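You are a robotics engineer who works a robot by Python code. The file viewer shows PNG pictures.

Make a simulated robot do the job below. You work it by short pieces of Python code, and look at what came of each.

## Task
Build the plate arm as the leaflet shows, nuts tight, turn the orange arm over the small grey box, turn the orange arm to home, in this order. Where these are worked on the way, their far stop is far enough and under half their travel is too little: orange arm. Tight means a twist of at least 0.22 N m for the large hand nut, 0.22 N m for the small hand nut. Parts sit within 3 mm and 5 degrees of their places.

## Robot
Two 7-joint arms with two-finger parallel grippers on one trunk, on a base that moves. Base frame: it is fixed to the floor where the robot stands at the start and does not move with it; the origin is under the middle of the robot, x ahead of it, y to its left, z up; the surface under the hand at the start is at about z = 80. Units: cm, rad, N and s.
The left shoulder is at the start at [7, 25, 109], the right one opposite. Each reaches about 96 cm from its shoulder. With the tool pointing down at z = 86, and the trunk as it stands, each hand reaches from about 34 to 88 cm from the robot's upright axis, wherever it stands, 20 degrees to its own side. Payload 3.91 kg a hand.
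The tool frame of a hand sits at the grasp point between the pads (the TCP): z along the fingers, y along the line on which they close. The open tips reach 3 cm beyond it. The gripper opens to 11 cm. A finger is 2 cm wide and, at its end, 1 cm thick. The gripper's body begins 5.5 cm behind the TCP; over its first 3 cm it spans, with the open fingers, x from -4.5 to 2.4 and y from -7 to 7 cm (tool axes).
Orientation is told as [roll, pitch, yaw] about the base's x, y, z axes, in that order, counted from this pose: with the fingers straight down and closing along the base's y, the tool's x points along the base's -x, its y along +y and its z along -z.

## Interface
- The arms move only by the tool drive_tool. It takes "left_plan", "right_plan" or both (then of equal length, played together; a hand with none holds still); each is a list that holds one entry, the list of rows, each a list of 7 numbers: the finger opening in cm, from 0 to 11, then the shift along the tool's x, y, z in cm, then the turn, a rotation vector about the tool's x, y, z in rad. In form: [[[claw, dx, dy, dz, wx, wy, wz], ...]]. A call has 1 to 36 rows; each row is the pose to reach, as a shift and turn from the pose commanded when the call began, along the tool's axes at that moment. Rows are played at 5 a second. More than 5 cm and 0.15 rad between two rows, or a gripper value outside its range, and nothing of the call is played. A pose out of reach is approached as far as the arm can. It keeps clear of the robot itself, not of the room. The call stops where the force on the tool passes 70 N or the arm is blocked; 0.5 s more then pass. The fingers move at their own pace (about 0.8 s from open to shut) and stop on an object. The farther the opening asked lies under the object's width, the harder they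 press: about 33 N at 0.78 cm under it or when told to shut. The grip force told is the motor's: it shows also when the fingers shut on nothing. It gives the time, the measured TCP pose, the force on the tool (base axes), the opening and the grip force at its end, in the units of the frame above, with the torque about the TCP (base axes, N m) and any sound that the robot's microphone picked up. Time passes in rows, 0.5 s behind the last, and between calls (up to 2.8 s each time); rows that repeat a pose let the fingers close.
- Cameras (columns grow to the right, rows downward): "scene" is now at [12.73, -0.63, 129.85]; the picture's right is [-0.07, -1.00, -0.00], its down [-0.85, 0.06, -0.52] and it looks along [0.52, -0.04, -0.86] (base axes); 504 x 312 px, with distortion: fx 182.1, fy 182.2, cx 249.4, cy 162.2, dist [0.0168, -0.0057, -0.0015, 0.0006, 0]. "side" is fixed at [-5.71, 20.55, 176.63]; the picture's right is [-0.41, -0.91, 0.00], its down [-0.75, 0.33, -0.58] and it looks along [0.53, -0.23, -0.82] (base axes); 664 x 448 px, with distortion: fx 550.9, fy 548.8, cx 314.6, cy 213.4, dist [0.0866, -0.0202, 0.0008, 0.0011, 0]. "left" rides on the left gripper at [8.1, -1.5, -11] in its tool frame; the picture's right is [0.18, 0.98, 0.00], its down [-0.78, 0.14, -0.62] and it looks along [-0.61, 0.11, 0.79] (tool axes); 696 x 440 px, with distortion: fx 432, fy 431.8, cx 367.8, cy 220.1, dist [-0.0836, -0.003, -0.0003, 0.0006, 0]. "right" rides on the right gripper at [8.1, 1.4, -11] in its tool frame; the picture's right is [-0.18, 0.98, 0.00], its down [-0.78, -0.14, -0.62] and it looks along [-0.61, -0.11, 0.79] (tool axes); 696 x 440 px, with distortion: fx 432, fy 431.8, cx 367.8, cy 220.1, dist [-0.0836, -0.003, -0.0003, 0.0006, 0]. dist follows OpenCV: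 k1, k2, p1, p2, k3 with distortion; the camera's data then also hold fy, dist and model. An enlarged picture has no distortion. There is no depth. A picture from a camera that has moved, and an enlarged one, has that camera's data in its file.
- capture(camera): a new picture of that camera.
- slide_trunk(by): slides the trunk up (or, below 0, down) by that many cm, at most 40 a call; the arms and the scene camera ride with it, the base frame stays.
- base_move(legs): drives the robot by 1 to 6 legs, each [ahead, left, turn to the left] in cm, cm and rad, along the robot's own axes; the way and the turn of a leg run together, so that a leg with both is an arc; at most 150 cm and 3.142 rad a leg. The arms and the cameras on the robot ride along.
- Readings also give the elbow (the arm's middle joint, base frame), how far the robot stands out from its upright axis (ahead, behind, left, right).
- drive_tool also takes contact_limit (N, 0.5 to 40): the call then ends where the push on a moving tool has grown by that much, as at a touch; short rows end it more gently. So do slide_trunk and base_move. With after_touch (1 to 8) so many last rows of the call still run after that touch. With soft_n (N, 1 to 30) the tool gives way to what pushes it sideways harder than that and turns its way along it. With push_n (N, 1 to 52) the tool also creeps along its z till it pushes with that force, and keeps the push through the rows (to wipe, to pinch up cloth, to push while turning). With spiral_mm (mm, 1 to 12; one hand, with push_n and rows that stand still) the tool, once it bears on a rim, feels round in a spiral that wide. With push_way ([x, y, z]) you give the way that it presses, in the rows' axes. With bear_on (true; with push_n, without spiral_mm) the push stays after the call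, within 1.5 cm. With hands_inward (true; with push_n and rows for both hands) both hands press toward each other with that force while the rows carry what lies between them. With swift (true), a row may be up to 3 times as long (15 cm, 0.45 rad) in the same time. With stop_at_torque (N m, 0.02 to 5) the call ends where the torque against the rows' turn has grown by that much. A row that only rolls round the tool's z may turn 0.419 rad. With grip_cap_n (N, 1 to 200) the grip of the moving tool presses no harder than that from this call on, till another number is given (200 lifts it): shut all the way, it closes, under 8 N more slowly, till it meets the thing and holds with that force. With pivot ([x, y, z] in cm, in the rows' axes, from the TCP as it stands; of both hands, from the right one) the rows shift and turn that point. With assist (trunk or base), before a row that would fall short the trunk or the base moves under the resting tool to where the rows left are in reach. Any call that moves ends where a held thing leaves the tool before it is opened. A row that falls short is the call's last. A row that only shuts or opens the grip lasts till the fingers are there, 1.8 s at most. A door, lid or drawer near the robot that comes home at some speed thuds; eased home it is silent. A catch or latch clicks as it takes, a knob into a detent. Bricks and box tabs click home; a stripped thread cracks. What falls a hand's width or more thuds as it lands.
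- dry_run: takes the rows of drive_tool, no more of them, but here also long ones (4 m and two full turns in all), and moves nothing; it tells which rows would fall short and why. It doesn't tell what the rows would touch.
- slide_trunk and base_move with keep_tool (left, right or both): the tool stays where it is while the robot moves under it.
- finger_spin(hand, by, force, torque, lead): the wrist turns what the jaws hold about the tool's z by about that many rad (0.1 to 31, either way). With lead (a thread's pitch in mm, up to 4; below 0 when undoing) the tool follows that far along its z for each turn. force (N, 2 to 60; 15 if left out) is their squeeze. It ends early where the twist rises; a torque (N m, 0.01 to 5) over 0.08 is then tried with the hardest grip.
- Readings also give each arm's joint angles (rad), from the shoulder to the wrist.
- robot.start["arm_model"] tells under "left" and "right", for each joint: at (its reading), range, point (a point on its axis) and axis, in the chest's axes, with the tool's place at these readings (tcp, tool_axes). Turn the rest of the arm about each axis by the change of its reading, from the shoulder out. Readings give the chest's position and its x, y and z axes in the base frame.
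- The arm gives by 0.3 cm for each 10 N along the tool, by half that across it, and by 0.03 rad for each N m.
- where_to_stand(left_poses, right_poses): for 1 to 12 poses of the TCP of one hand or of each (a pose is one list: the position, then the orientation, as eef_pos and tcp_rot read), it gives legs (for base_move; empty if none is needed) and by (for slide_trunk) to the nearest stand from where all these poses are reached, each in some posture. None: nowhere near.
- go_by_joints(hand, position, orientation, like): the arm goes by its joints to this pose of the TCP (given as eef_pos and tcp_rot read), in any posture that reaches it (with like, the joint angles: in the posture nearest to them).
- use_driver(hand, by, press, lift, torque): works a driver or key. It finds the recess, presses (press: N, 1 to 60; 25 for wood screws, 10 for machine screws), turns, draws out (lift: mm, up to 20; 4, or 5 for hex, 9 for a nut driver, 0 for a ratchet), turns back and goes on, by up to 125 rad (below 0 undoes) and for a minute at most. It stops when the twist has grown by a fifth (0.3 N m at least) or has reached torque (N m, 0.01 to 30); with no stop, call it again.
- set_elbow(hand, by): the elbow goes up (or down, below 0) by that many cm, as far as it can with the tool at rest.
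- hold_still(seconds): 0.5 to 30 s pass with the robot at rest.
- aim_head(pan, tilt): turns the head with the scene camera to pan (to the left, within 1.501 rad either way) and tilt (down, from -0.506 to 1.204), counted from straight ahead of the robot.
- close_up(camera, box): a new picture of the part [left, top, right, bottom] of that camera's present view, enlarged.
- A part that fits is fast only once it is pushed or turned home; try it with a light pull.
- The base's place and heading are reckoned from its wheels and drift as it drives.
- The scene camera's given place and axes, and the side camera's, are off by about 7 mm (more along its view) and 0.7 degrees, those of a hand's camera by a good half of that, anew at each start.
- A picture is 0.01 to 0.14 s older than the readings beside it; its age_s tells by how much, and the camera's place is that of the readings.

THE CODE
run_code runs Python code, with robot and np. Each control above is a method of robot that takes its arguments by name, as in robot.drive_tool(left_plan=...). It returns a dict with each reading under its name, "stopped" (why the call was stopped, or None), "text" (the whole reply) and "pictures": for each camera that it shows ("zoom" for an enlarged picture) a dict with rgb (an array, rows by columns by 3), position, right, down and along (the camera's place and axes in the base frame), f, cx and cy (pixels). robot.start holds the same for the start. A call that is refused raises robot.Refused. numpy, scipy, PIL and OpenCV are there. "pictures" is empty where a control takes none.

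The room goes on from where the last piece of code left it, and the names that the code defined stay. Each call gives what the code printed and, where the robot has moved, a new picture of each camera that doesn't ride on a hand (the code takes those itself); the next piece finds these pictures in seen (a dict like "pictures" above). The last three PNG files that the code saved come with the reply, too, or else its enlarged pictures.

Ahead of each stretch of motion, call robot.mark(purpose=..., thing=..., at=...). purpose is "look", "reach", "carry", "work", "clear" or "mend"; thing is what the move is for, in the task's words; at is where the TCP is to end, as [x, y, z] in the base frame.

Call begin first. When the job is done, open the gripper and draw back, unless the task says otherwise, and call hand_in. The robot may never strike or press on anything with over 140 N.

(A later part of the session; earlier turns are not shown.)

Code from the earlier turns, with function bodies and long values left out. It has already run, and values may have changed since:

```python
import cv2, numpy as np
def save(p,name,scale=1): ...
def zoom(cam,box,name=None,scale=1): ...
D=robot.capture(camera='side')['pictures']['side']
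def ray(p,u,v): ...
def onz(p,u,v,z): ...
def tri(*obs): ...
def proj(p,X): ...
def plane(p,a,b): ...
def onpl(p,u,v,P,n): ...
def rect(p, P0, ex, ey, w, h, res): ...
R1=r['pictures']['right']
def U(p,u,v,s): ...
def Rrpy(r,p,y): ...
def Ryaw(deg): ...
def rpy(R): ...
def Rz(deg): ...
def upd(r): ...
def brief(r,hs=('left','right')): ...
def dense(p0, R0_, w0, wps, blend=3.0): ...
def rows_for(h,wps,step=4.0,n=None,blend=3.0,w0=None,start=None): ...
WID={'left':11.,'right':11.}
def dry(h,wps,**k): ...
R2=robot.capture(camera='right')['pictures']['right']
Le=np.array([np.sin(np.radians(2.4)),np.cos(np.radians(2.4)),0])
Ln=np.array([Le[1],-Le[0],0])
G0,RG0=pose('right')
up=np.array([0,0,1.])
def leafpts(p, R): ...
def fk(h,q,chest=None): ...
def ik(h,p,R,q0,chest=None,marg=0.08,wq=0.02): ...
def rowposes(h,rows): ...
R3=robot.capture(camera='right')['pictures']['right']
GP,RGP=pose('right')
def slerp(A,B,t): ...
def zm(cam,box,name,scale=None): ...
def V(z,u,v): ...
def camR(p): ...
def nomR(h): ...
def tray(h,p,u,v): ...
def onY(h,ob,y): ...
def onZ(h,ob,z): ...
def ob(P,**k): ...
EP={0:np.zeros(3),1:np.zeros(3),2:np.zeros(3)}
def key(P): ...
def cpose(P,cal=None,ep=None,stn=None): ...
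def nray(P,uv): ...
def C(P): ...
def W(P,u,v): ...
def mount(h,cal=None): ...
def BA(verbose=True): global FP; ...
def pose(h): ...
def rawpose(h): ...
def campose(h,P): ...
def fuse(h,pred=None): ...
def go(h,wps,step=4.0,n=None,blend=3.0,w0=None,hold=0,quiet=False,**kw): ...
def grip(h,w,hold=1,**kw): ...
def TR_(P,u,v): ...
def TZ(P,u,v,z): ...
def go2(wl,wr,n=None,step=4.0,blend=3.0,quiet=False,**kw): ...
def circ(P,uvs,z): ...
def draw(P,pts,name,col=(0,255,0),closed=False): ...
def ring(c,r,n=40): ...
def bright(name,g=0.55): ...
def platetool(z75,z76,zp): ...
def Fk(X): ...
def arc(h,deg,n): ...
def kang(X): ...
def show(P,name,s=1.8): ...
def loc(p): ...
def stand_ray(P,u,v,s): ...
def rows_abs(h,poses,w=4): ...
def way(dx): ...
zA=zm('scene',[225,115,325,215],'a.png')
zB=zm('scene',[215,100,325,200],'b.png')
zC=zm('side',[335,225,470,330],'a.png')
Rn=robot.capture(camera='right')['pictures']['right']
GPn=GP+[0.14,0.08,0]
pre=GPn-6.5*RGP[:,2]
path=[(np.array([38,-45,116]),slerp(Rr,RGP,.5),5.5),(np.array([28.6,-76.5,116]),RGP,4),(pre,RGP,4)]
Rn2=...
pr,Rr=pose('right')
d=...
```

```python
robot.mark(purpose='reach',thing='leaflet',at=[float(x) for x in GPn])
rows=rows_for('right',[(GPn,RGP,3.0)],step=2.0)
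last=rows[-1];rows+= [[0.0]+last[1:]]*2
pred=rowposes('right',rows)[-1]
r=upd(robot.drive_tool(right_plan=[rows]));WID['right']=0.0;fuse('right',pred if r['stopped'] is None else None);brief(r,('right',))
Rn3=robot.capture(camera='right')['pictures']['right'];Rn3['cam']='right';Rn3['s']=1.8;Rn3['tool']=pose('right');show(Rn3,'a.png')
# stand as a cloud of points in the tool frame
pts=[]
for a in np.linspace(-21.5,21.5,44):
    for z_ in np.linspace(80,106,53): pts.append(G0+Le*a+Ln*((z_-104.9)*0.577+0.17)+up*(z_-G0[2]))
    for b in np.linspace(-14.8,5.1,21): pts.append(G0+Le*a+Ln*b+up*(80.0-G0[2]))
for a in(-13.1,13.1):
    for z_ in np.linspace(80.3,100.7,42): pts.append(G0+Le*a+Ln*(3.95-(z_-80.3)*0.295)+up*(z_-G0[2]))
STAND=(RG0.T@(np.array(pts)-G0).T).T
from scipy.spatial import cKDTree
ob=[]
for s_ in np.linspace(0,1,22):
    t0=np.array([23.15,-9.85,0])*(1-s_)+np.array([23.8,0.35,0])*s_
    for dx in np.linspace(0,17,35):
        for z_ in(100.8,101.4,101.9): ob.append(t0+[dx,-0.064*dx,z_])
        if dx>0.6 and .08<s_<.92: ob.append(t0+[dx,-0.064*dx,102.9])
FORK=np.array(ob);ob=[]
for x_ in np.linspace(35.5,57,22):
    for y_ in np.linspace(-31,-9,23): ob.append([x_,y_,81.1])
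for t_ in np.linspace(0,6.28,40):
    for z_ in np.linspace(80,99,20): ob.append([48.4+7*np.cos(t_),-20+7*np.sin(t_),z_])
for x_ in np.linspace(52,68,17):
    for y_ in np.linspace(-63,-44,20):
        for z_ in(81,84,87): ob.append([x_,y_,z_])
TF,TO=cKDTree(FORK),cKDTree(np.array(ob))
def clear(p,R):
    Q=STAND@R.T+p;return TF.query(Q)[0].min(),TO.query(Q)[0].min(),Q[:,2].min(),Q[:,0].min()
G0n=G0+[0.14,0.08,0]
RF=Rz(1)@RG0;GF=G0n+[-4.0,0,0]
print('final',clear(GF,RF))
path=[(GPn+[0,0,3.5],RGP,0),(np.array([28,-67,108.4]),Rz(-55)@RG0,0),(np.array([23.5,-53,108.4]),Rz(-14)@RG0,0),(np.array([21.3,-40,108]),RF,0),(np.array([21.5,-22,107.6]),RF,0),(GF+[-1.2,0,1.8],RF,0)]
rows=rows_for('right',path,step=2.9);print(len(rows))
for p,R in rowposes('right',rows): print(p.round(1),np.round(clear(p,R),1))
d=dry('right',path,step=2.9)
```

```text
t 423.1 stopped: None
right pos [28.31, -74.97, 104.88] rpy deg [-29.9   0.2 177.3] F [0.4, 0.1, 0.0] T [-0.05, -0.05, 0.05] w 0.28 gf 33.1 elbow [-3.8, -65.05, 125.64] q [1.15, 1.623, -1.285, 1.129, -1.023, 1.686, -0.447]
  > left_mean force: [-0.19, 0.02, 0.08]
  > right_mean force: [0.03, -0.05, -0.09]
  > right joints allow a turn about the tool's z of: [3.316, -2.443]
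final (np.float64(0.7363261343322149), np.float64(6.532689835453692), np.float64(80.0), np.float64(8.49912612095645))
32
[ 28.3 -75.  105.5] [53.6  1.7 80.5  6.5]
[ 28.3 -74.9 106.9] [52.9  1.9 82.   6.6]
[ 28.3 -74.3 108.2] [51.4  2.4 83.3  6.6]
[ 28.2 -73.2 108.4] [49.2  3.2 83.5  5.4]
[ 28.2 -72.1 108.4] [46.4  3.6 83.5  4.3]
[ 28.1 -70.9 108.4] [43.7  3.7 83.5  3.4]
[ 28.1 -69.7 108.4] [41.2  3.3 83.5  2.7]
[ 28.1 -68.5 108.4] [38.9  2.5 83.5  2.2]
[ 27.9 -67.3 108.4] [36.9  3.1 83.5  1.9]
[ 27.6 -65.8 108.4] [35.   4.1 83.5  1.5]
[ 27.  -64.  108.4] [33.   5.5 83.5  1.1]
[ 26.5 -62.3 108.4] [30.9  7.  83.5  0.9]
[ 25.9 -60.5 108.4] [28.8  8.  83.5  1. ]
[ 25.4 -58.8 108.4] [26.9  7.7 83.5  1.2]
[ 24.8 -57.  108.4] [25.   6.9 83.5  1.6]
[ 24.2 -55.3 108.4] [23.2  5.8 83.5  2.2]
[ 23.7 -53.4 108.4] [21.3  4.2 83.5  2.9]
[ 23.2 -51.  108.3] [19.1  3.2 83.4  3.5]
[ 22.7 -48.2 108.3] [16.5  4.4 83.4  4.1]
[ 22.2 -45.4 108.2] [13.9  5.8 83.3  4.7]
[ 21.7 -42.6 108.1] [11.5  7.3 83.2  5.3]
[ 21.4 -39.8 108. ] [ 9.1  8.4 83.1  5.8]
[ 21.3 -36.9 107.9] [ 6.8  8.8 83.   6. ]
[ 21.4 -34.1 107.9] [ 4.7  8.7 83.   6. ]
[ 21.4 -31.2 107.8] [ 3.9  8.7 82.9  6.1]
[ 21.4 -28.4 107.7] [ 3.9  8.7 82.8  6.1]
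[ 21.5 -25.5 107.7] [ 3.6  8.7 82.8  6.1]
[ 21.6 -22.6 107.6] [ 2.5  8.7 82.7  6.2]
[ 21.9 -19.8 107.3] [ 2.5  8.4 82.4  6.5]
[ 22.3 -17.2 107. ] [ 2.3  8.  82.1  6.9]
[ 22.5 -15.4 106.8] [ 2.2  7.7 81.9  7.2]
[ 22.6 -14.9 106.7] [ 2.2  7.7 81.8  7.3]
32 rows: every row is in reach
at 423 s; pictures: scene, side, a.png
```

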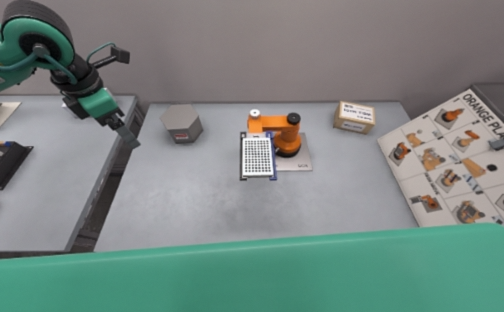

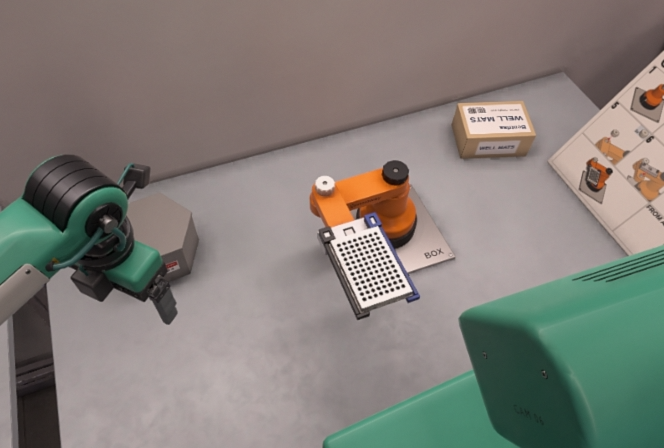

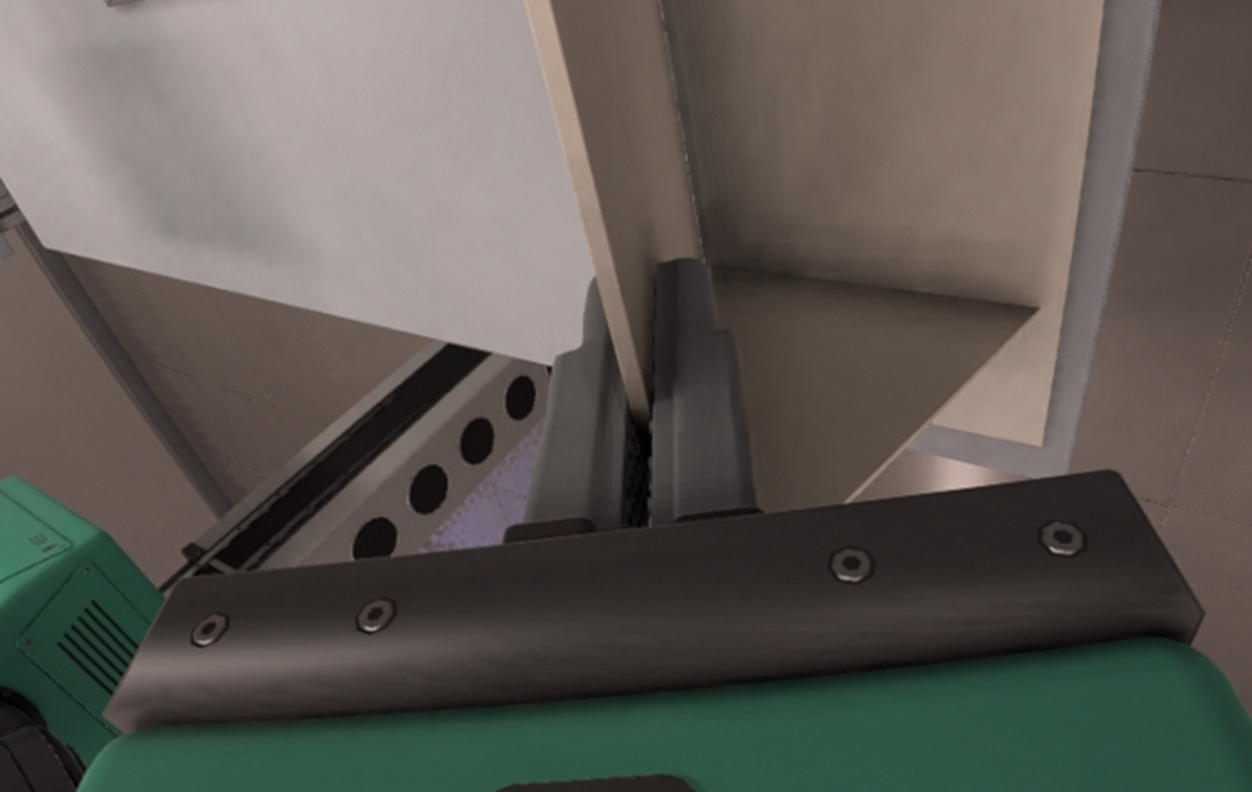

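```python
path=[(GPn+[-0.8,0,4.5],RGP,0),(np.array([25.5,-67,109.6]),Rz(-55)@RG0,0),(np.array([22.3,-53,109.4]),Rz(-14)@RG0,0),(np.array([21.0,-40,108.6]),RF,0),(np.array([21.3,-22,107.8]),RF,0),(GF+[-1.3,0,1.9],RF,0)]
rows=rows_for('right',path,n=34);print(len(rows))
cl=np.array([clear(p,R) for p,R in rowposes('right',rows)]);print(cl[:,0].round(1),cl[:,1].round(1))
d=dry('right',path,n=34)
if 'every row' in d['text']:
    robot.mark(purpose='carry',thing='leaflet',at=[float(x) for x in GF])
    r=go('right',path,n=34)
    Rn4=robot.capture(camera='right')['pictures']['right'];Rn4['cam']='right';Rn4['s']=1.8;Rn4['tool']=pose('right');show(Rn4,'a.png')
    zD4=zm('side',[290,170,560,400],'b.png')
```

```text
34
[53.6 53.  51.9 50.  47.5 44.8 42.3 40.  38.  36.2 34.3 32.4 30.6 28.7 26.8 25.1 23.4 21.7 19.8 17.4 15.  12.6 10.4  8.3  6.2  4.7  4.3  4.2  3.3
  2.6  2.6  2.4  2.3  2.3] [1.8 2.1 2.8 3.9 4.7 5.2 5.3 4.9 4.8 5.6 6.6 7.8 9.1 9.5 9.  8.2 7.  5.6 4.5 5.2 6.2 7.4 8.6 9.1 9.1 9.1 9.  9.  9.  8.8 8.5 8.1 7.9 7.8]
34 rows: every row is in reach
t 431.0 stopped: None
right pos [22.56, -14.93, 106.93] rpy deg [-29.8   0.7 -91.8] F [-0.3, -0.4, -3.2] T [0.02, -0.18, 0.01] w 0.28 gf 33.4 elbow [25.35, -51.8, 118.35] q [1.36, 0.777, -1.358, 2.253, -1.126, 1.724, -0.007]
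  > right joints allow a turn about the tool's z of: [3.142, -2.967]
  target [ 22.52 -14.91 106.8 ] cam [ 22.488 -14.922 106.953] est [ 22.522 -14.918 106.871]
at 431 s; pictures: scene, side, a.png, b.png
```

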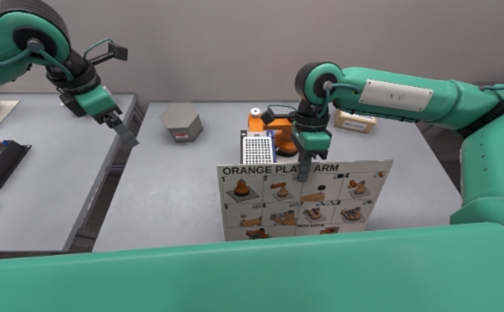

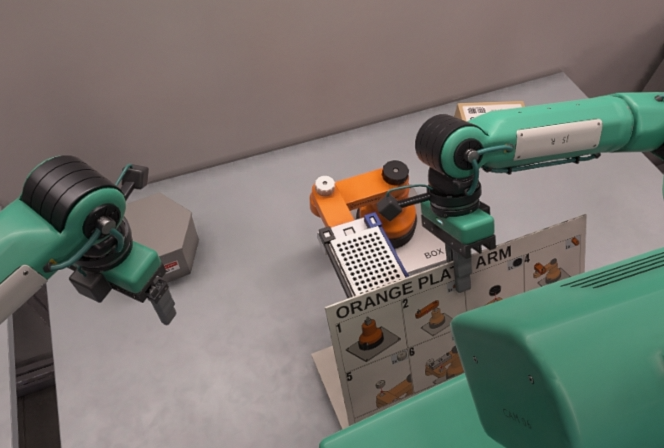

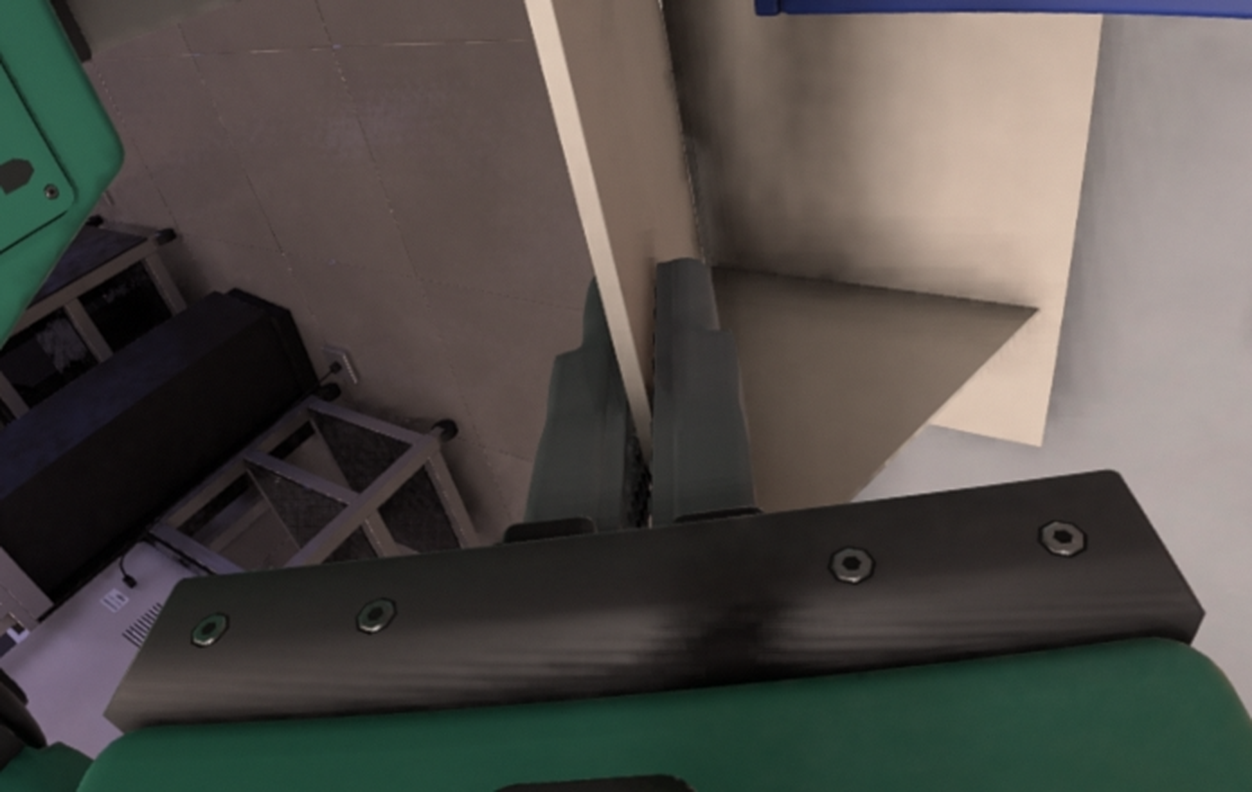

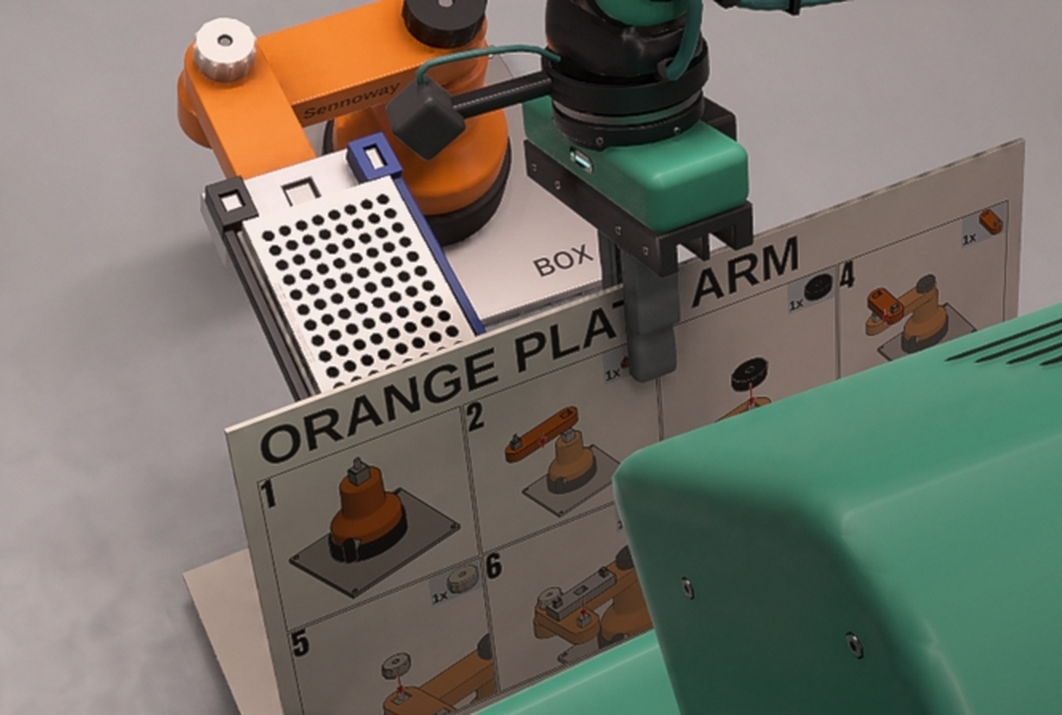

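```python
pr,Rr=pose('right')
oo,d=TR_(Rn4,757,15);o2=pr+Rr@oo;d2=Rr@d;c=o2+d2*(101.86-o2[2])/d2[2];print('blue tip',c,'gap now',(c-pr)@Rr[:,1]-0.15,'gap at end',(c-GF)@RF[:,1]-0.15)
gap=(c-GF)@RF[:,1]-0.15
if 0.5<gap<1.1:
    robot.mark(purpose='carry',thing='leaflet',at=[float(x) for x in GF])
    r=go('right',[(GF+[0,0,0.7],RF,0),(GF+[0,0,-0.25],RF,0)],n=8,blend=0.4,contact_limit=2.5)
    Rn5=robot.capture(camera='right')['pictures']['right'];Rn5['cam']='right';Rn5['s']=1.8;Rn5['tool']=pose('right');show(Rn5,'a.png')
    zD5=zm('side',[290,170,560,400],'b.png')
```

```text
blue tip [ 23.074  -9.843 101.86 ] gap now 2.711999508094473 gap at end 0.6046511084323575
t 433.2 stopped: stopped in row 8 (right hand): the force on the tool changed by as much as was asked; the commanded pose now lies on the row's line, as far along as the tool got
right pos [23.78, -14.95, 104.89] rpy deg [-30.1   0.2 -91.8] F [0.1, 1.5, -0.7] T [-0.06, -0.13, -0.01] w 0.28 gf 33.4 elbow [25.46, -51.37, 117.41] q [1.328, 0.768, -1.382, 2.211, -1.176, 1.73, -0.047]
  > right joints allow a turn about the tool's z of: [3.665, -2.967]
  > stopped in row 8 (right hand): the force on the tool changed by as much as was asked; the commanded pose now lies on the row's line, as far along as the tool got
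  target [ 23.82 -14.91 104.65] cam [ 23.855 -14.971 104.942] est [ 23.817 -14.96  104.916]
at 433 s; pictures: scene, side, a.png, b.png
```

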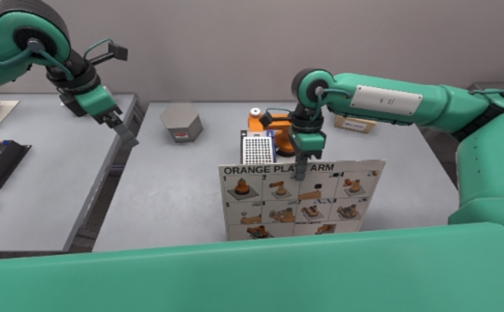

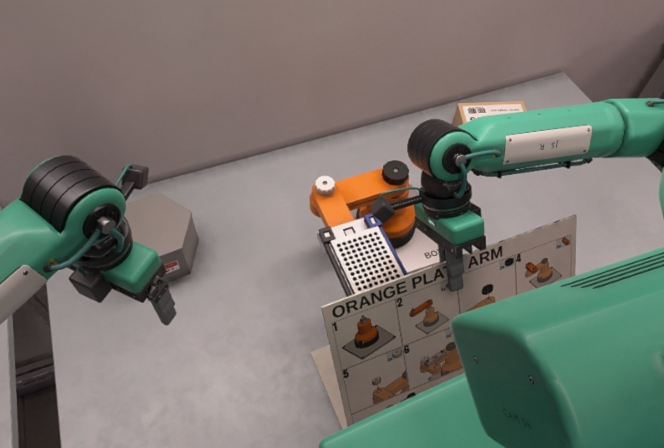

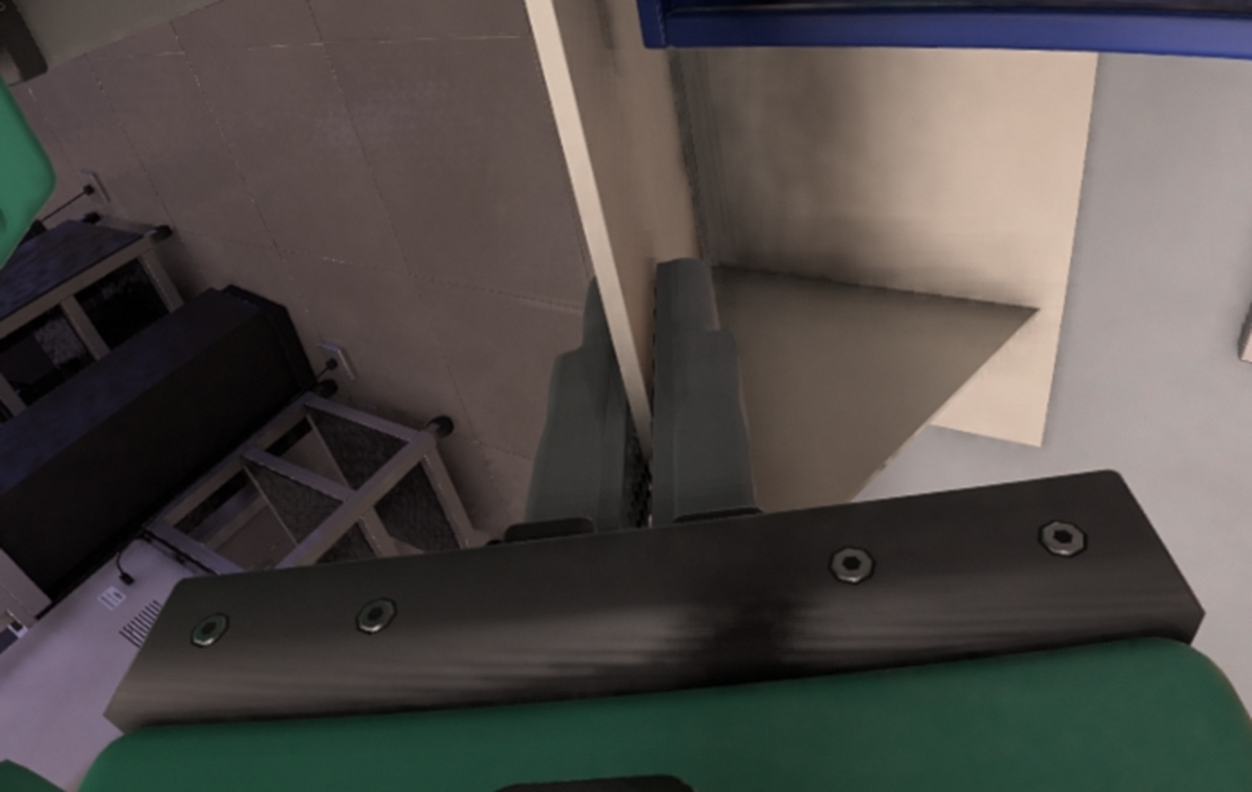

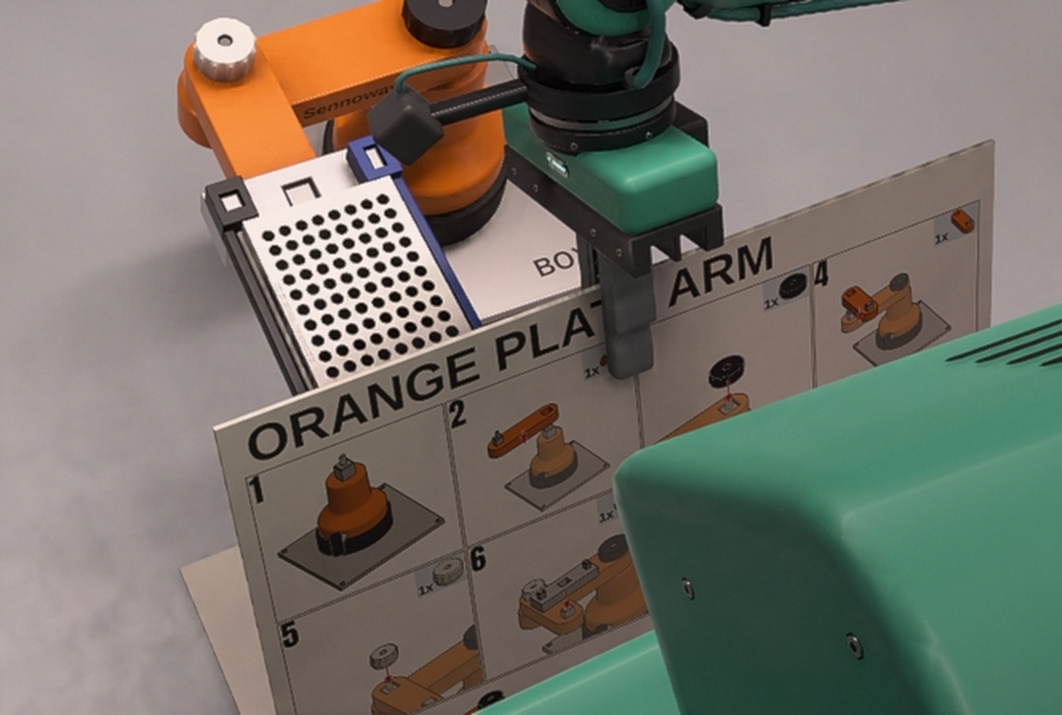

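```python
pr,Rr=pose('right')
end=np.array([36,-32,120.])
path=[(pr-9*Rr[:,2],Rr,3.5),(end,slerp(Rr,Ryaw(-92),0.6),8)]
d=dry('right',path,step=3.6,w0=3.5)
if 'every row' in d['text']:
    robot.mark(purpose='clear',thing='leaflet',at=[float(x) for x in end])
    rows=[[3.5,0,0,0,0,0,0]]+rows_for('right',path,step=3.6,w0=3.5)
    pred=rowposes('right',rows)[-1]
    r=upd(robot.drive_tool(right_plan=[rows]));WID['right']=8;fuse('right',pred if r['stopped'] is None else None);brief(r)
    zE=zm('side',[290,140,610,420],'a.png');zF=zm('scene',[195,85,405,250],'b.png')
```

```text
11 rows: every row is in reach
t 436.8 stopped: None
left pos [34.48, 28.12, 112.88] rpy deg [  0.2   0.  130.1] F [-0.2, 0.5, 0.0] T [-0.03, 0.0, 0.01] w 9.59 gf 0.0 elbow [15.72, 59.8, 127.18] q [1.705, 1.107, -1.482, 2.189, -1.398, 1.702, 0.227]
right pos [36.23, -31.9, 120.1] rpy deg [-12.1   0.  -91.7] F [0.1, 0.9, 0.5] T [0.02, -0.02, 0.02] w 7.99 gf 0.0 elbow [16.18, -59.13, 129.69] q [1.854, 1.073, -1.517, 1.953, -1.15, 1.916, -0.581]
  > right joints allow a turn about the tool's z of: [3.665, -2.443]
at 437 s; pictures: scene, side, a.png, b.png
```

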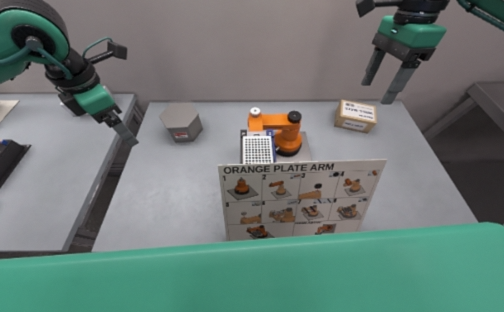

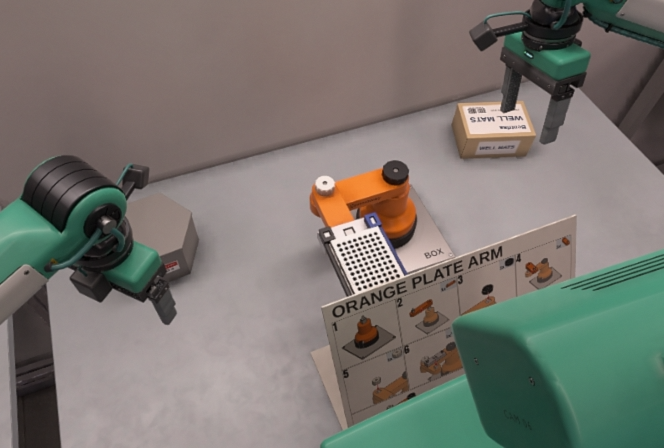

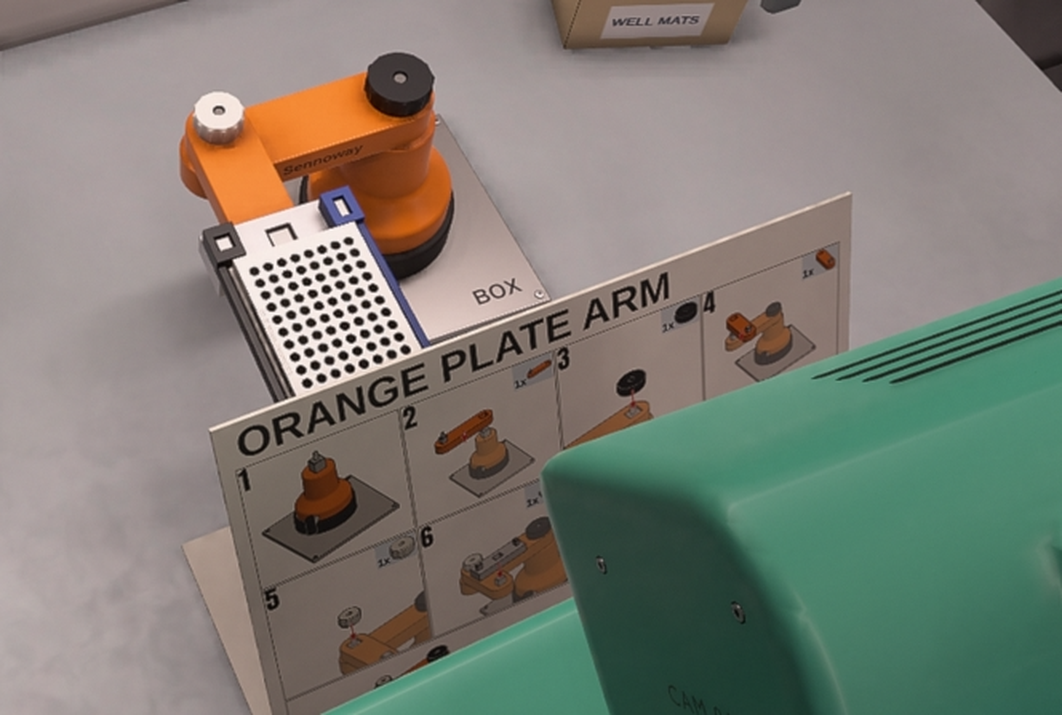

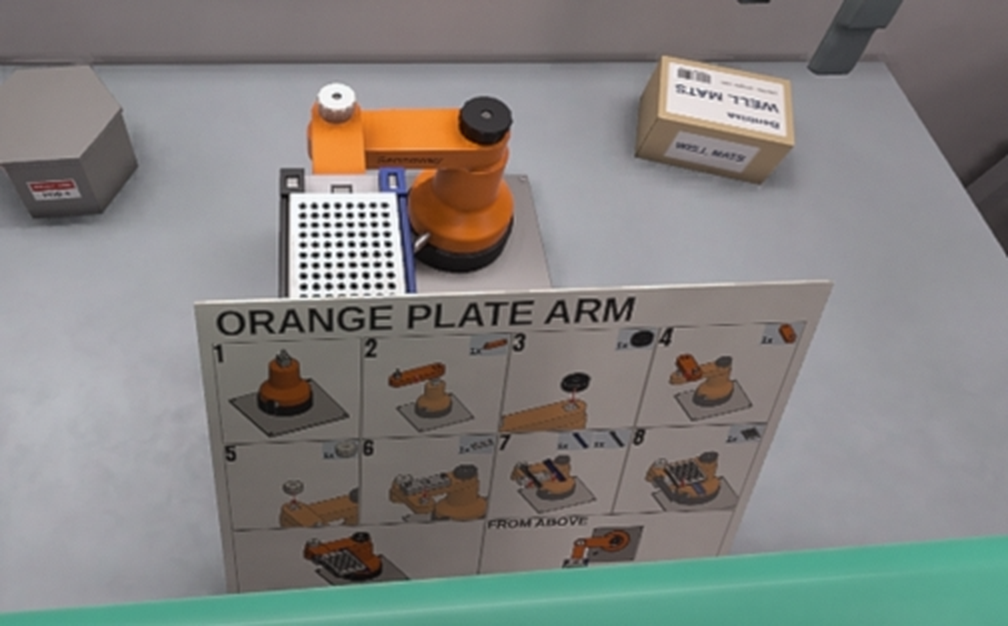

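```python
D['s']=2
a0=onz(*W(D,618,567),106);b0=onz(*W(D,1119,395),106)
a1=onz(*W(zE,210,428),106);b1=onz(*W(zE,851,192),106)
print('start',a0,b0,'now',a1,b1,'shift',(a1-a0).round(2),(b1-b0).round(2),'mid',np.linalg.norm((a1+b1-a0-b0)/2))
zG=zm('side',[335,225,470,330],'a.png')
A=cv2.cvtColor(np.asarray(zC['rgb']).astype('uint8'),cv2.COLOR_RGB2GRAY).astype('float32')[20:230,20:300];B=cv2.cvtColor(np.asarray(zG['rgb']).astype('uint8'),cv2.COLOR_RGB2GRAY).astype('float32')[20:230,20:300]
print('plate shift in zoom px',cv2.phaseCorrelate(A,B))
zH=zm('scene',[235,195,345,250],'b.png')
```

```text
start [ 29.665   5.403 106.   ] [ 27.999 -36.84  106.   ] now [ 25.657   5.235 106.   ] [ 24.28  -36.968 106.   ] shift [-4.01 -0.17  0.  ] [-3.72 -0.13  0.  ] mid 3.8661487679948707
plate shift in zoom px ((-0.0007606988345685295, -0.000667603225352309), 0.9693378203015759)
at 437 s; pictures: a.png, b.png
```

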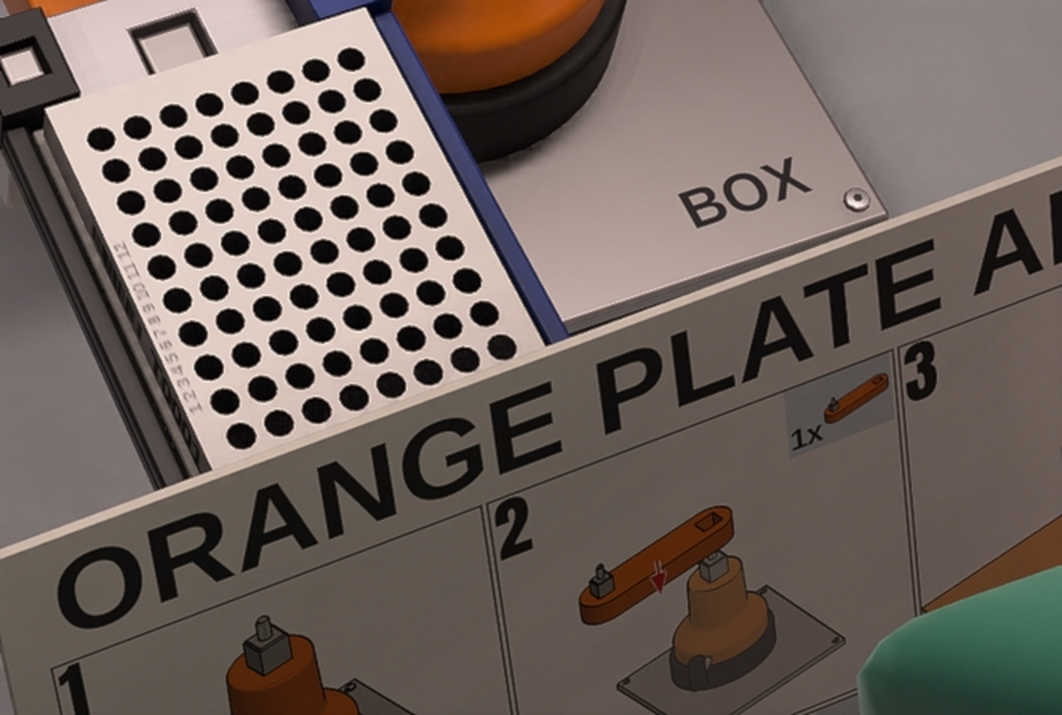

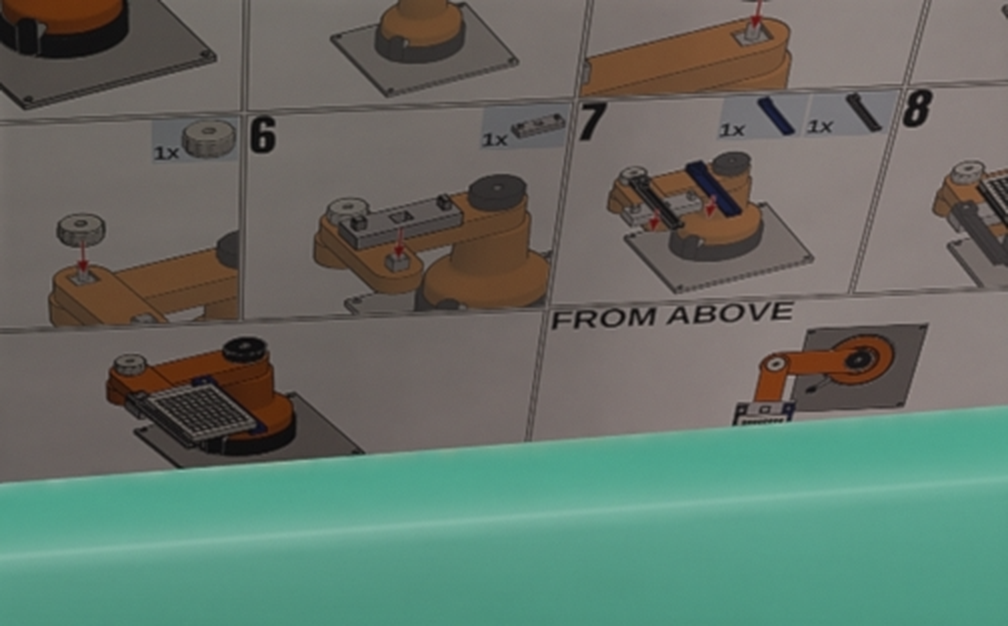

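Request:
hand_in()

```text
Handed in.
```

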